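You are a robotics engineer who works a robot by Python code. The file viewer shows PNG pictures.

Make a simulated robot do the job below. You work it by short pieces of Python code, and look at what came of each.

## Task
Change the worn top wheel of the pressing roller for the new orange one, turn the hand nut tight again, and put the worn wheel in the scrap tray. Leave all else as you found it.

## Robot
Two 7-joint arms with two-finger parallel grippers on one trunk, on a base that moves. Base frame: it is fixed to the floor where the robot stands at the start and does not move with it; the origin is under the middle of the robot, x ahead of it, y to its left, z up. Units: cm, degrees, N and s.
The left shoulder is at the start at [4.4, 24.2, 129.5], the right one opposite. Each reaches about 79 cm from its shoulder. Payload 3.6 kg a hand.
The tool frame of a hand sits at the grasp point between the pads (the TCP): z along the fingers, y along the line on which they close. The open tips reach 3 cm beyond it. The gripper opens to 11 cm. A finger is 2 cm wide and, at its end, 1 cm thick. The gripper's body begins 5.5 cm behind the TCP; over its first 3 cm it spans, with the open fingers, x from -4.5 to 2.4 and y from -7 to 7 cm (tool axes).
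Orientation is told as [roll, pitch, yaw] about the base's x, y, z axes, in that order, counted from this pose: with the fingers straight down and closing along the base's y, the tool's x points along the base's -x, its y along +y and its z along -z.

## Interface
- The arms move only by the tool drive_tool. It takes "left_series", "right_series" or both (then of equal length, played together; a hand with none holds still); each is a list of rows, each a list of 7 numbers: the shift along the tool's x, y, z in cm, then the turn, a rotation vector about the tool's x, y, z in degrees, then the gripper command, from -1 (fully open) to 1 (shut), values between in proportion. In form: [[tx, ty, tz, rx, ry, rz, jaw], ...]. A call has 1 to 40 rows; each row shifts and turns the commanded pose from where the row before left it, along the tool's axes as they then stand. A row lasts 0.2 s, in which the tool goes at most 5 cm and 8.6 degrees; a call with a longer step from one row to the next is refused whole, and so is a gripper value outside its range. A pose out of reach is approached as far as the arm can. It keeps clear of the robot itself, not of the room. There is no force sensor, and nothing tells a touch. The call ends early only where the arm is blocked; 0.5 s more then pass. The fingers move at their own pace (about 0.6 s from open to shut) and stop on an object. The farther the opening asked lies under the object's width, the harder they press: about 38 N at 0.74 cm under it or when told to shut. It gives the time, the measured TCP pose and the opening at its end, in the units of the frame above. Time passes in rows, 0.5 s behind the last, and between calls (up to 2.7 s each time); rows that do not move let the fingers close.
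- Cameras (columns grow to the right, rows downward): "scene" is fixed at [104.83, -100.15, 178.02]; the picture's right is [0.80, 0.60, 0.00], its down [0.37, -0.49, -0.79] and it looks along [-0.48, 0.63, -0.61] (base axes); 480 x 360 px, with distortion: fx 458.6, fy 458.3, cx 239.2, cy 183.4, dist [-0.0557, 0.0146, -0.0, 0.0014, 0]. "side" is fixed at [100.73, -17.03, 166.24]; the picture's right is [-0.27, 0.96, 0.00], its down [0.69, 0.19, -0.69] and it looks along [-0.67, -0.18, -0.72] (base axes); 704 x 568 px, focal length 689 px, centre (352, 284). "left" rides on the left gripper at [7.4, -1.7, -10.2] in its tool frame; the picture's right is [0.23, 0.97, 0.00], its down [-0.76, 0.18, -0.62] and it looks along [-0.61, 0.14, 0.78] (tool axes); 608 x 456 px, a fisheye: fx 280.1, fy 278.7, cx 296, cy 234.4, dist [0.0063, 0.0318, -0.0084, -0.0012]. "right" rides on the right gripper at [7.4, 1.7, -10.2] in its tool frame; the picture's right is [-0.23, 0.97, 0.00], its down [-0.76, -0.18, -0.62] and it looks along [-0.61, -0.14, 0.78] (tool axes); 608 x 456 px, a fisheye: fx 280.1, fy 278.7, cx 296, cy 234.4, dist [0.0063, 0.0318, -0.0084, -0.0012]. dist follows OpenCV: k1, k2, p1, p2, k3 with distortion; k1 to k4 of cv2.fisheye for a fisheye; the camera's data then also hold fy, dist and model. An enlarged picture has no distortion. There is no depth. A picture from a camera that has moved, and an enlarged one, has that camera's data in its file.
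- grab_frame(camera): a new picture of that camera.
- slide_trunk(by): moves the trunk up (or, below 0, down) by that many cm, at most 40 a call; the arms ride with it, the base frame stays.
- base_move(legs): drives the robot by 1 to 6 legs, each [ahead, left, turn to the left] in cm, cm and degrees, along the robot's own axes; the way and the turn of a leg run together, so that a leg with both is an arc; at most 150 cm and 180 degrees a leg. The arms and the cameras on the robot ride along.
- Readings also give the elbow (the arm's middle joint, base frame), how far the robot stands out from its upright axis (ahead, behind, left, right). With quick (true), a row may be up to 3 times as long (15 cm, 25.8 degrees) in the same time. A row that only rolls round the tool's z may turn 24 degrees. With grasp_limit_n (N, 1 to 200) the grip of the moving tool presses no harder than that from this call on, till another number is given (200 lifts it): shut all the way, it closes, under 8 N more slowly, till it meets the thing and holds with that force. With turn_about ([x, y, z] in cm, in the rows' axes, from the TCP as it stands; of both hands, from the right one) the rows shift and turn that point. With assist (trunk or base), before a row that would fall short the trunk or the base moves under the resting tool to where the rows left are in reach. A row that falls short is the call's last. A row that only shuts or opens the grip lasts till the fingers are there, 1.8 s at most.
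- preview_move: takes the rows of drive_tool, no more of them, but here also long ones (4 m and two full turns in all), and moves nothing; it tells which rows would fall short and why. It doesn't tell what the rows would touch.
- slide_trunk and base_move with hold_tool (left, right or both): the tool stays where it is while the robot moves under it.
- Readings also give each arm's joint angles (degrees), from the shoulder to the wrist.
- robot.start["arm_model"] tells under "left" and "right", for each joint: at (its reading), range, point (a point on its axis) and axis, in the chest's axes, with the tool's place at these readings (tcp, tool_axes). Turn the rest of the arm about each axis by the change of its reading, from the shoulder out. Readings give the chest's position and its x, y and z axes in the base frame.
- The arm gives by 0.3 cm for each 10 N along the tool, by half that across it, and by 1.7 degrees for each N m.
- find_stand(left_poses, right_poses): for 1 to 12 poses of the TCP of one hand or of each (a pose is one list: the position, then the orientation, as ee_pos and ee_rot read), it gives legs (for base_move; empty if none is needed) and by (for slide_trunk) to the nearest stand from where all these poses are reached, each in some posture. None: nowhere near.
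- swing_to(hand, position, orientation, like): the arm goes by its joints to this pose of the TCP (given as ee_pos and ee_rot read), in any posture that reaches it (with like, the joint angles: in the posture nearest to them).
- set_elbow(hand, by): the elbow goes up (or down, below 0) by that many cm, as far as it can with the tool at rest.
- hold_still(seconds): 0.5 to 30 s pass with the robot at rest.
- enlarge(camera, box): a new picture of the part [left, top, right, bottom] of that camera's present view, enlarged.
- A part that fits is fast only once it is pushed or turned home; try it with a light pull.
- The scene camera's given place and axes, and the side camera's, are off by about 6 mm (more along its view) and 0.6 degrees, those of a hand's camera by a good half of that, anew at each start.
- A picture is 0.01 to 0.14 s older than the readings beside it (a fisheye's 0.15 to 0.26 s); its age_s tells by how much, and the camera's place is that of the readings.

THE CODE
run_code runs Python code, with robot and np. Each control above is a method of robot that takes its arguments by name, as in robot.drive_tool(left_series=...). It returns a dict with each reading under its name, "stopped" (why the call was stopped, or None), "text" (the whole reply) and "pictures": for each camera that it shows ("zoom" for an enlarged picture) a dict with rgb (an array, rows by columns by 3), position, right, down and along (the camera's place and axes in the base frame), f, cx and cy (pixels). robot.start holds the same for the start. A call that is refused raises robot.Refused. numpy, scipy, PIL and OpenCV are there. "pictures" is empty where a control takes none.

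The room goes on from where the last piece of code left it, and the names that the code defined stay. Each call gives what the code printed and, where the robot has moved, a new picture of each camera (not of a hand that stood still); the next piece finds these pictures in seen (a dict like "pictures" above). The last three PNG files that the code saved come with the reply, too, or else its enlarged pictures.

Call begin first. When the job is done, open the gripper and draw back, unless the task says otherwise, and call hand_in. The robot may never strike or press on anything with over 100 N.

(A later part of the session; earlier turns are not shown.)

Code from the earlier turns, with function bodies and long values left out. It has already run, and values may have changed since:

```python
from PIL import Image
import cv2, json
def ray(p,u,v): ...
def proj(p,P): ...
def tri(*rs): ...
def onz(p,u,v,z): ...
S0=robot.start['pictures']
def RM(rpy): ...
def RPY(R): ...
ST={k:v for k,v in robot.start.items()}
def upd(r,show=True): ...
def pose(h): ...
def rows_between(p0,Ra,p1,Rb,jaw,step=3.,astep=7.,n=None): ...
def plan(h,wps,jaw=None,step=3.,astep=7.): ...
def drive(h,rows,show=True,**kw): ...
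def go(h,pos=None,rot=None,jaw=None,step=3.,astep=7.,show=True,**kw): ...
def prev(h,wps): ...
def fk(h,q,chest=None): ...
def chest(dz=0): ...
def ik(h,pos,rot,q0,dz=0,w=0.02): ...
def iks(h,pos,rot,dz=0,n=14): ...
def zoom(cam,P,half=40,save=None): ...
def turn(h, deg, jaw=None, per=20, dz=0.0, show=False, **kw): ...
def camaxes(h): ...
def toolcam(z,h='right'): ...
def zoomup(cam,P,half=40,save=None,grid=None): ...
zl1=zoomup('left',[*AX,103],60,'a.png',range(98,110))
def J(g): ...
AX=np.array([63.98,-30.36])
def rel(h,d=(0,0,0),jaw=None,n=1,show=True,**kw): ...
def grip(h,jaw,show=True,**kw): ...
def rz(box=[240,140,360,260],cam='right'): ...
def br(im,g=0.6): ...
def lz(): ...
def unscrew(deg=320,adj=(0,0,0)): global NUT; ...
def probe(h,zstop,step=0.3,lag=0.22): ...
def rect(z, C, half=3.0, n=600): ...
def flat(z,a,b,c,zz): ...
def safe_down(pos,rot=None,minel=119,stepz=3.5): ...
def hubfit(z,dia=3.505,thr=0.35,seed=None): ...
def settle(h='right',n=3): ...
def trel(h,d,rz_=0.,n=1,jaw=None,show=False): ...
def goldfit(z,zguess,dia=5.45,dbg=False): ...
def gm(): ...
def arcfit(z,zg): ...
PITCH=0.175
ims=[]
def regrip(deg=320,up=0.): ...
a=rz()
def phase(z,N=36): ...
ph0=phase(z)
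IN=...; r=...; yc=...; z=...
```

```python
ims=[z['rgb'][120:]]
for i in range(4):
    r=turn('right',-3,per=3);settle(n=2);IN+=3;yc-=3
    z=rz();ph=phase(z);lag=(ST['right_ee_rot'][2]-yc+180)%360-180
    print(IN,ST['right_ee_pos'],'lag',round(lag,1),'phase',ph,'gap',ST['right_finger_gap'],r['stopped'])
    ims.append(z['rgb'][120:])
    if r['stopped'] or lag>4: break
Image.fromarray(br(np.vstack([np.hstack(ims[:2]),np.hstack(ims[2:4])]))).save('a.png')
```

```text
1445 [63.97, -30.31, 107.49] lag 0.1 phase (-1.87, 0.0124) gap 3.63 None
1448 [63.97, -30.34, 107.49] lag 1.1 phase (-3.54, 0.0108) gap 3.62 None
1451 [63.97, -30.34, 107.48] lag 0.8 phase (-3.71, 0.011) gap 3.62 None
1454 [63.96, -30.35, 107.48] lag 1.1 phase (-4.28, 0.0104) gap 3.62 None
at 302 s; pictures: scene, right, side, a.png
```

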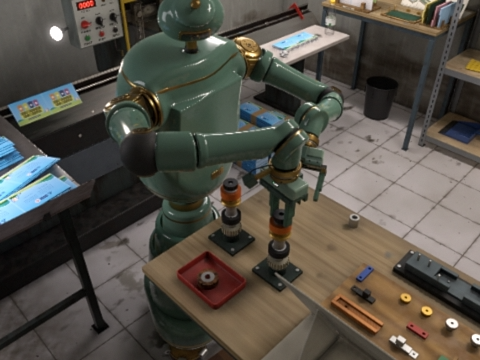

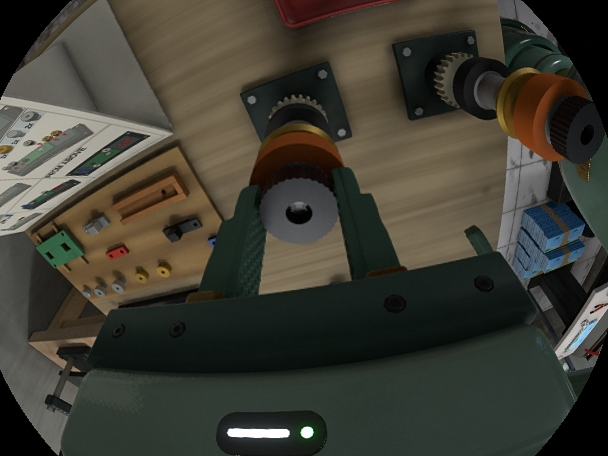

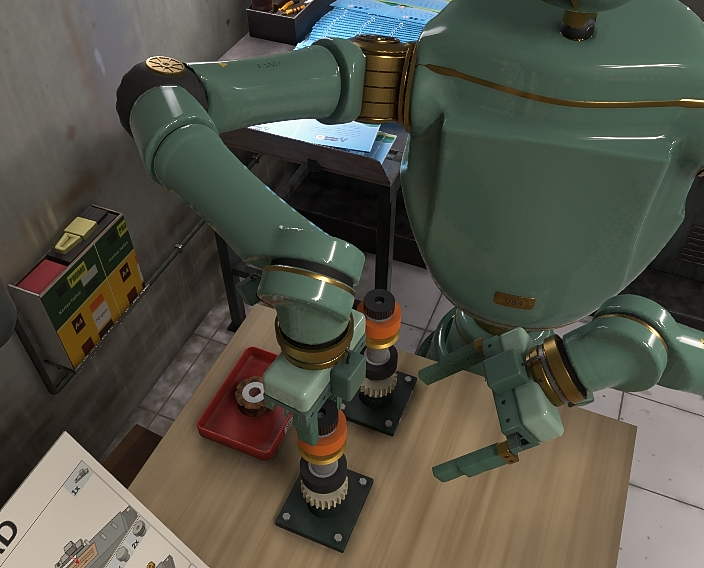

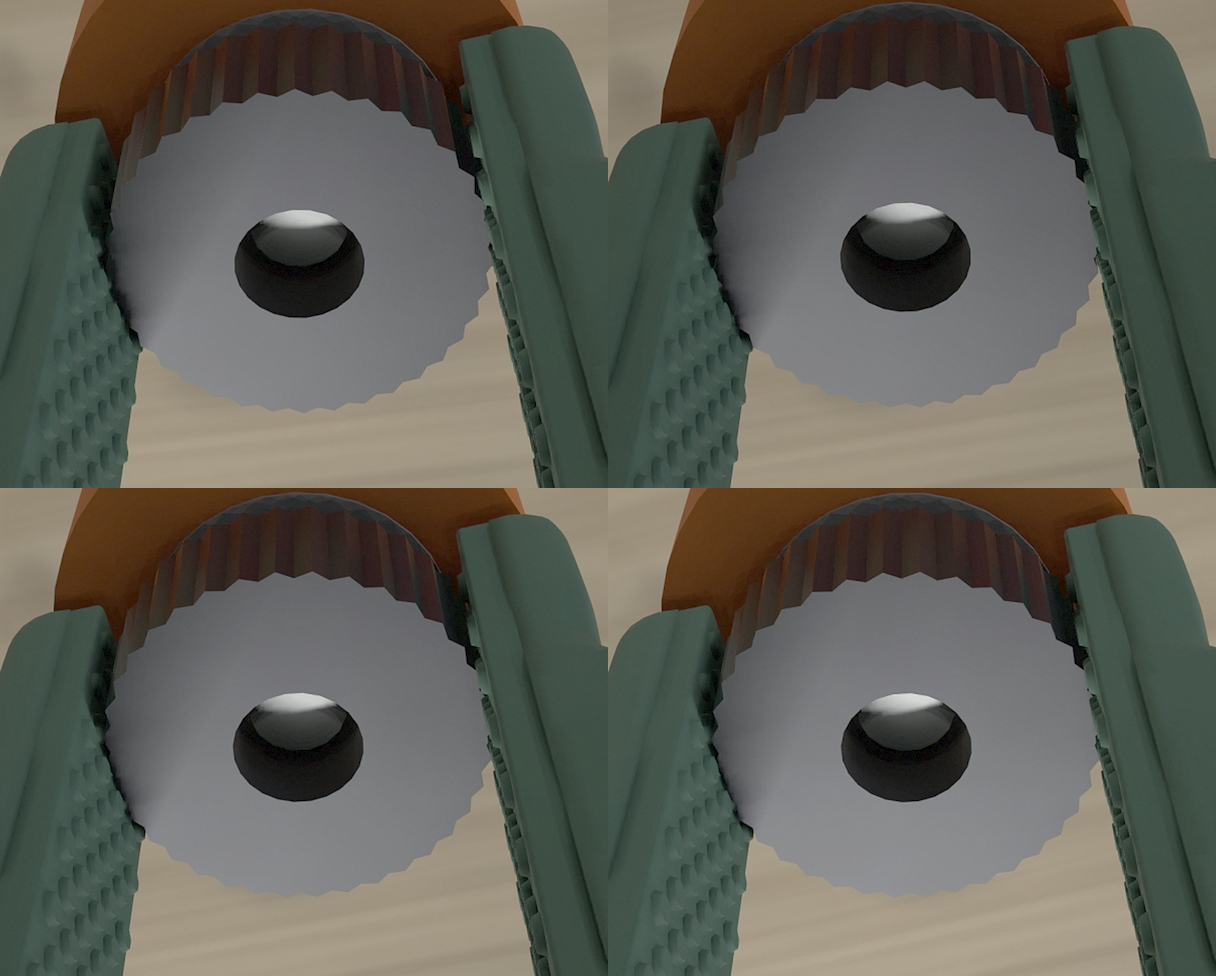

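```python
prevph=ph[0];prevyaw=ST['right_ee_rot'][2];adv=0
for i in range(16):
    r=turn('right',-3,per=3);settle(n=2);IN+=3;yc-=3
    z=rz();ph=phase(z);y=ST['right_ee_rot'][2];lag=(y-yc+180)%360-180
    dph=(ph[0]-prevph+6.5)%10-6.5;d=(prevyaw-y)+dph;adv+=d
    print(IN,ST['right_ee_pos'],'lag',round(lag,1),'phase',ph,'gap',ST['right_finger_gap'],'nut moved',round(d,1),'sum',round(adv,1),r['stopped'])
    prevph,prevyaw=ph[0],y
    if r['stopped'] or lag>4: break
Image.fromarray(br(np.hstack([lz()['rgb'],z['rgb']]))).save('a.png')
```

```text
1457 [63.96, -30.36, 107.49] lag 1.8 phase (3.34, 0.0101) gap 3.62 nut moved -0.1 sum -0.1 None
1460 [63.95, -30.35, 107.49] lag 1.7 phase (0.17, 0.0105) gap 3.64 nut moved -0.1 sum -0.1 None
1463 [63.95, -30.34, 107.5] lag 1.1 phase (-3.21, 0.0117) gap 3.7 nut moved 0.2 sum 0.1 None
1466 [63.95, -30.49, 107.42] lag 1.2 phase (3.44, 0.0067) gap 3.72 nut moved -0.4 sum -0.4 None
1469 [63.96, -30.47, 107.44] lag 1.1 phase (0.25, 0.0095) gap 3.72 nut moved -0.1 sum -0.5 None
1472 [63.96, -30.47, 107.46] lag 1.1 phase (-2.57, 0.0105) gap 3.72 nut moved 0.2 sum -0.3 None
1475 [63.95, -30.47, 107.47] lag 0.9 phase (4.84, 0.0116) gap 3.72 nut moved 0.6 sum 0.3 None
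1478 [63.89, -30.25, 107.52] lag 0.7 phase (1.1, 0.0139) gap 3.69 nut moved -0.5 sum -0.2 None
1481 [63.85, -30.29, 107.52] lag 0.3 phase (-2.99, 0.0068) gap 3.61 nut moved -0.7 sum -0.9 None
1484 [63.86, -30.27, 107.53] lag 1.4 phase (-4.61, 0.0091) gap 3.6 nut moved 0.3 sum -0.6 None
1487 [63.88, -30.24, 107.53] lag 1.9 phase (3.72, 0.0097) gap 3.6 nut moved 0.8 sum 0.2 None
1490 [63.88, -30.21, 107.52] lag 1.5 phase (0.47, 0.0134) gap 3.64 nut moved 0.2 sum 0.4 None
1493 [63.95, -30.37, 107.48] lag 1.2 phase (-3.57, 0.0163) gap 3.69 nut moved -0.7 sum -0.4 None
1496 [63.99, -30.35, 107.48] lag 1.1 phase (-4.78, 0.0098) gap 3.72 nut moved 1.9 sum 1.5 None
1499 [63.92, -30.38, 107.49] lag 0.8 phase (0.43, 0.0148) gap 3.74 nut moved -1.5 sum 0.0 None
1502 [63.9, -30.39, 107.5] lag 1.0 phase (-2.36, 0.0048) gap 3.72 nut moved 0.0 sum 0.0 None
at 319 s; pictures: scene, right, side, a.png
```

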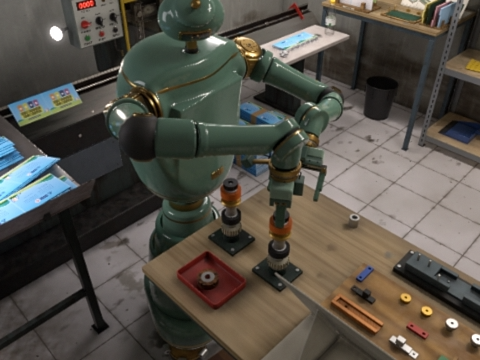

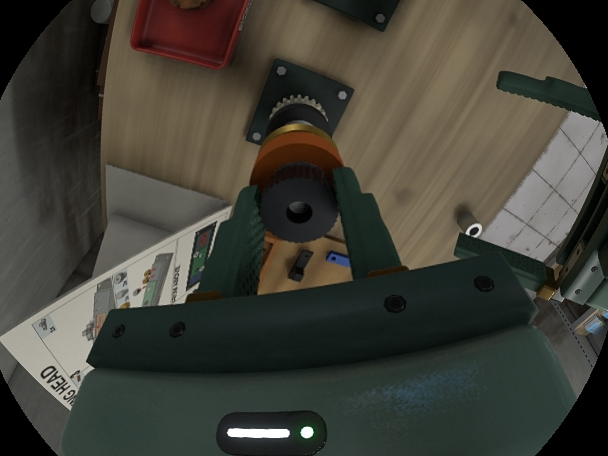

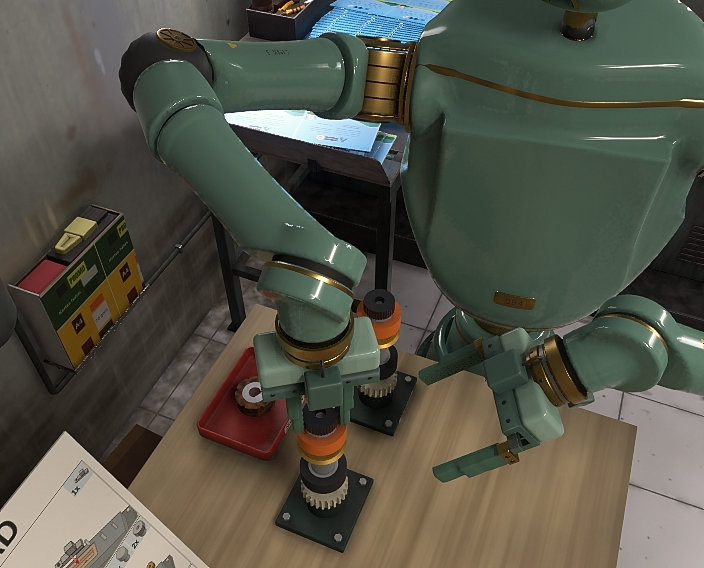

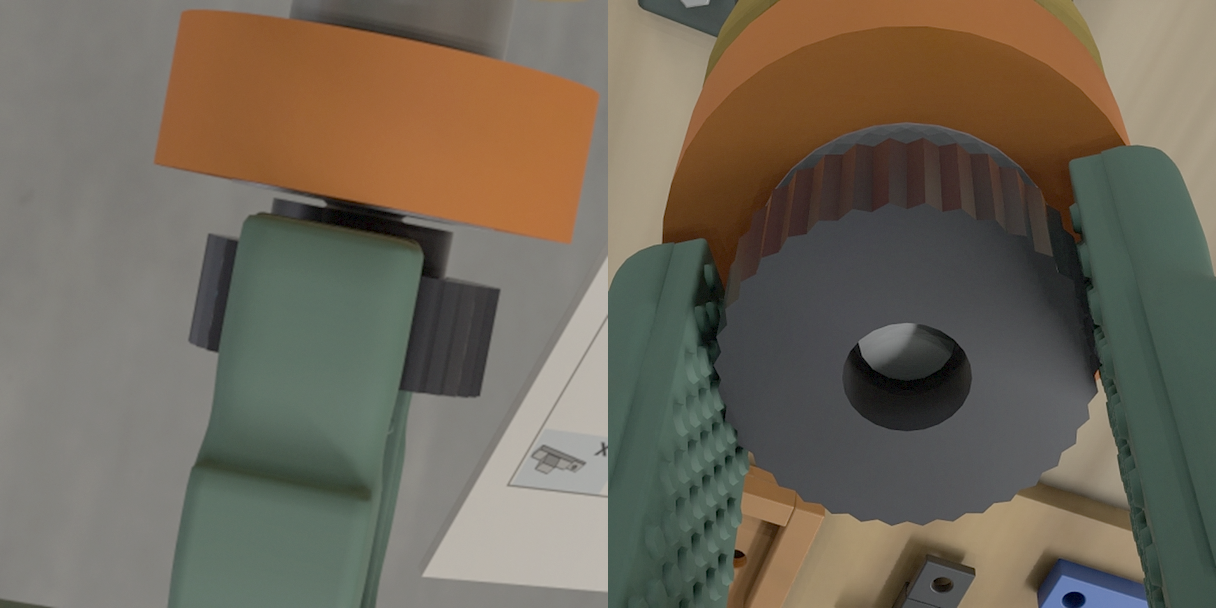

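```python
grip('right',J(6.5),show=False)
rel('right',[0,0,12],n=5);settle()
zf=zoomup('left',[*AX,103],60,None)
Image.fromarray(br(np.hstack([zl1['rgb'],zf['rgb']]))).save('a.png')
zf2=lz();Image.fromarray(br(zf2['rgb'])).save('b.png')
print(zl1['f'],zf['f'],zl1['position'],zf['position'])
```

```text
t 321.5 stopped None
  left [59.39, -17.08, 104.42] [0.2, -54.9, -72.2] gap 11.0 J [71.3, 26.9, -66.9, 113.8, 81.4, -62.8, 25.2] el [46.55, 24.39, 107.34]
  right [63.92, -30.2, 119.36] [0.0, 0.2, 26.8] gap 6.53 J [137.4, 31.5, -114.3, 85.5, 159.2, -111.8, 57.2] el [42.58, -49.77, 136.05]
1334.9 1337.5 [ 54.46  -5.71 104.1 ] [ 54.    -5.61 104.41]
at 322 s; pictures: scene, right, side, a.png, b.png
```

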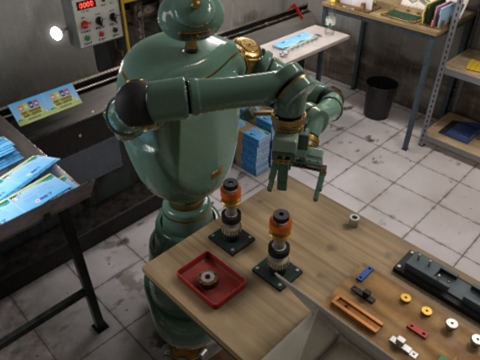

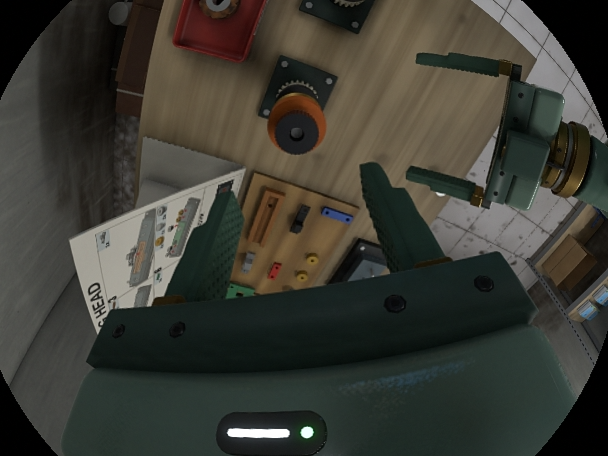

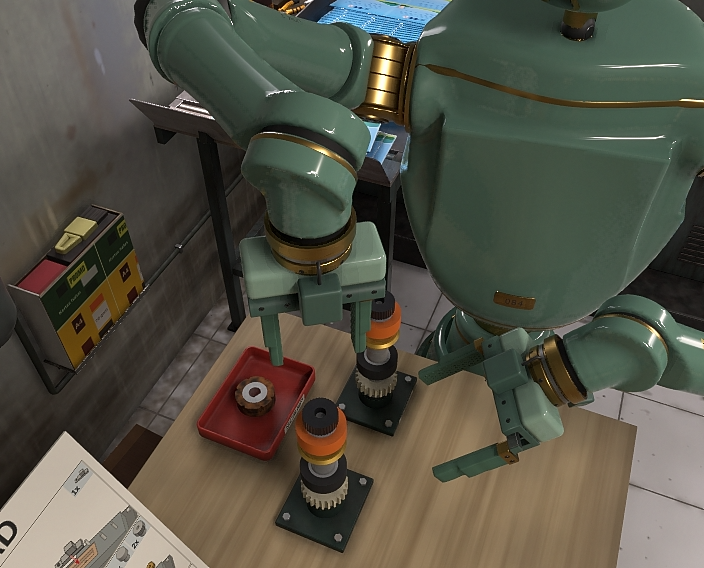

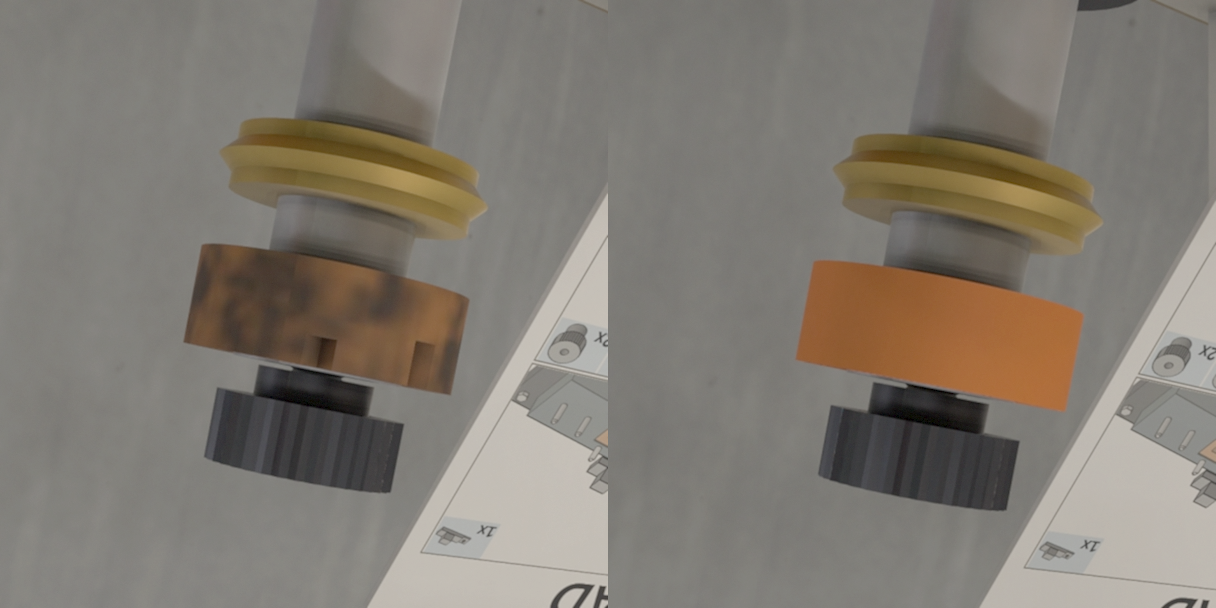

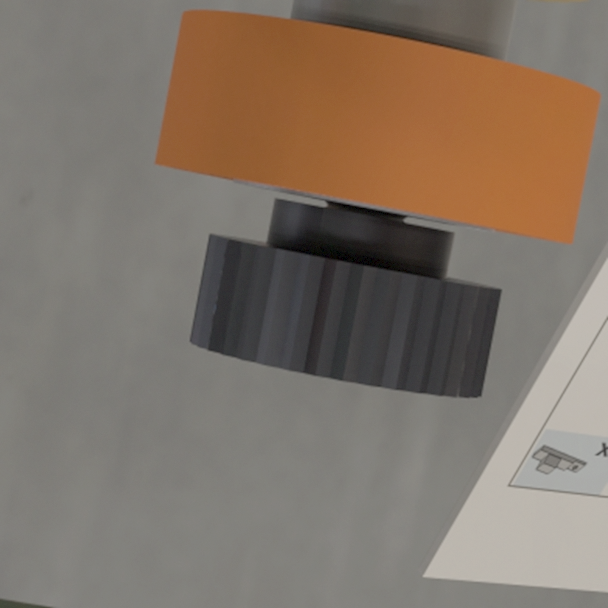

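```python
r=go('left',[56,14,116],[0,-40,-72],jaw=-1,show=False)
r=go('right',[54,-44,122],[0,0,0],jaw=-1,show=False)
r=upd(robot.slide_trunk(by=10),False)
r=upd(robot.base_move(legs=[[-10,10,0]]))
robot.hold_still(seconds=1)
a=robot.enlarge(camera='side',box=[180,270,480,560])
s=robot.grab_frame(camera='scene')['pictures']['scene']
Image.fromarray(cv2.resize(np.hstack([S0['scene']['rgb'][150:,130:],s['rgb'][150:,130:]]),None,fx=2,fy=2,interpolation=cv2.INTER_CUBIC)).save('a.png')
Image.fromarray(a['pictures']['zoom']['rgb']).save('b.png')
```

```text
t 331.6 stopped None
  left [46.25, 24.04, 125.95] [0.1, -40.3, -72.3] gap 11.0 J [76.4, 67.1, -46.9, 111.1, 142.2, -98.0, 3.2] el [21.71, 50.87, 127.15]
  right [43.93, -34.04, 131.99] [-0.2, -0.2, -0.4] gap 11.01 J [154.1, 52.8, -130.5, 100.2, 163.3, -118.2, 76.9] el [19.27, -49.06, 146.24]
at 333 s; pictures: scene, right, left, side, a.png, b.png
```

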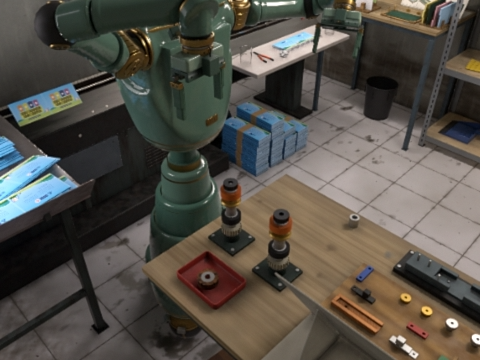

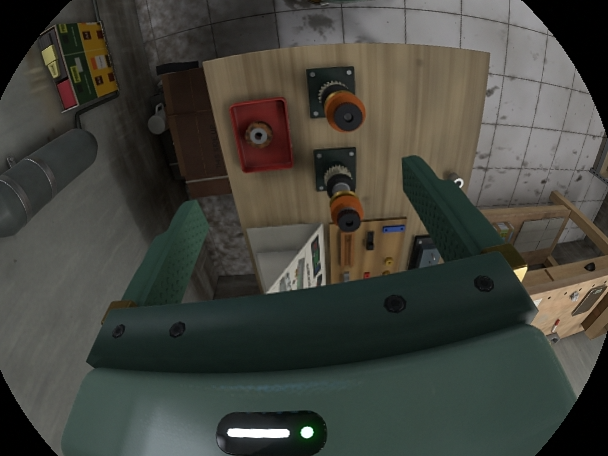

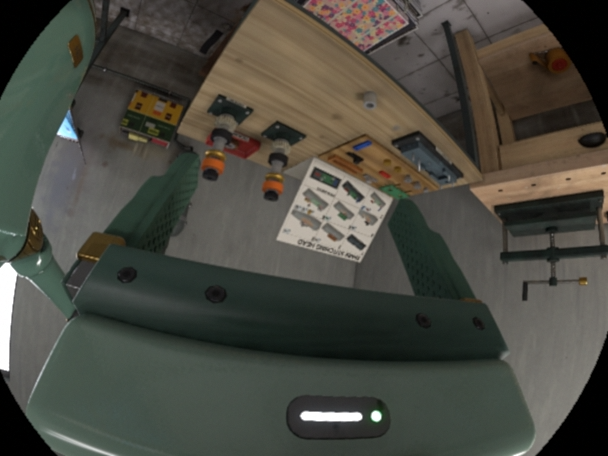

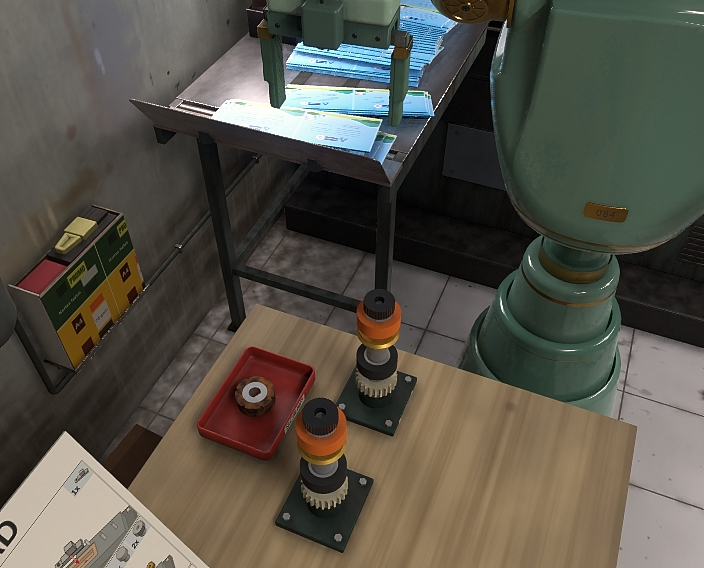

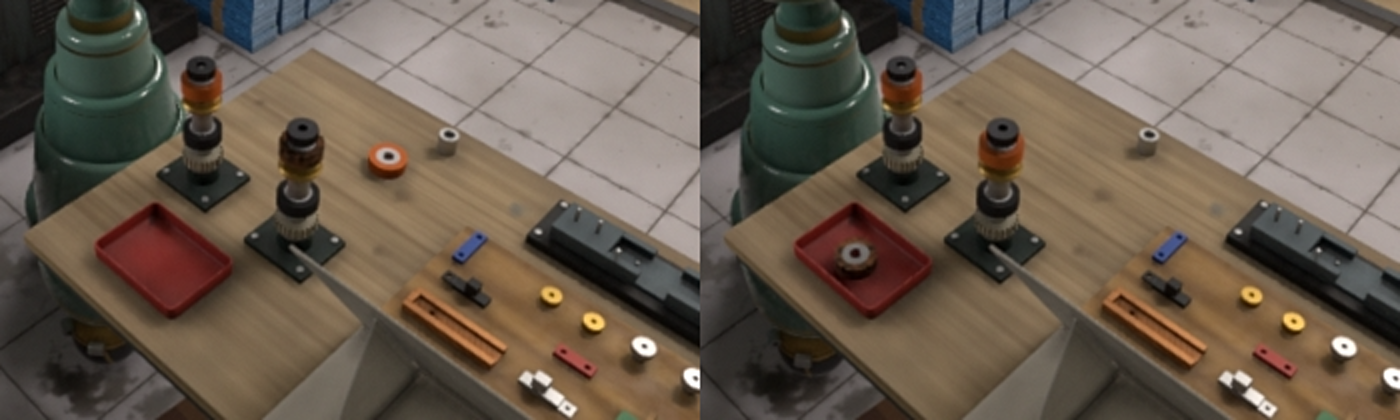

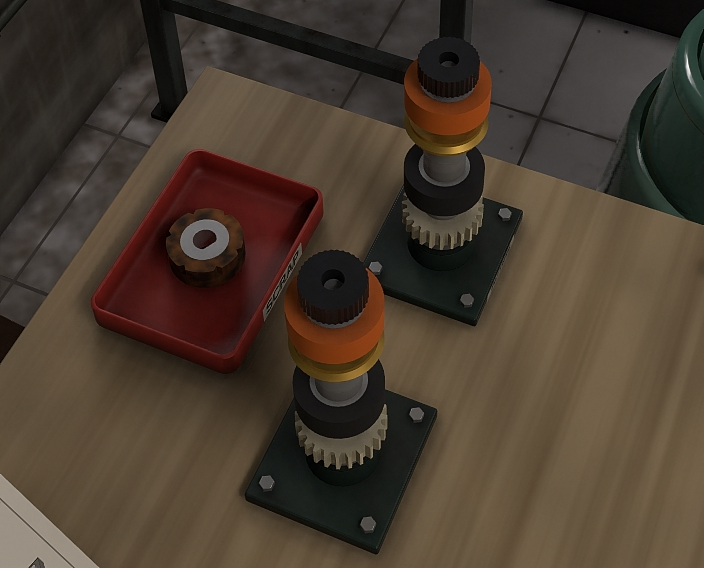

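Request:
hand_in()

```text
Handed in.
```

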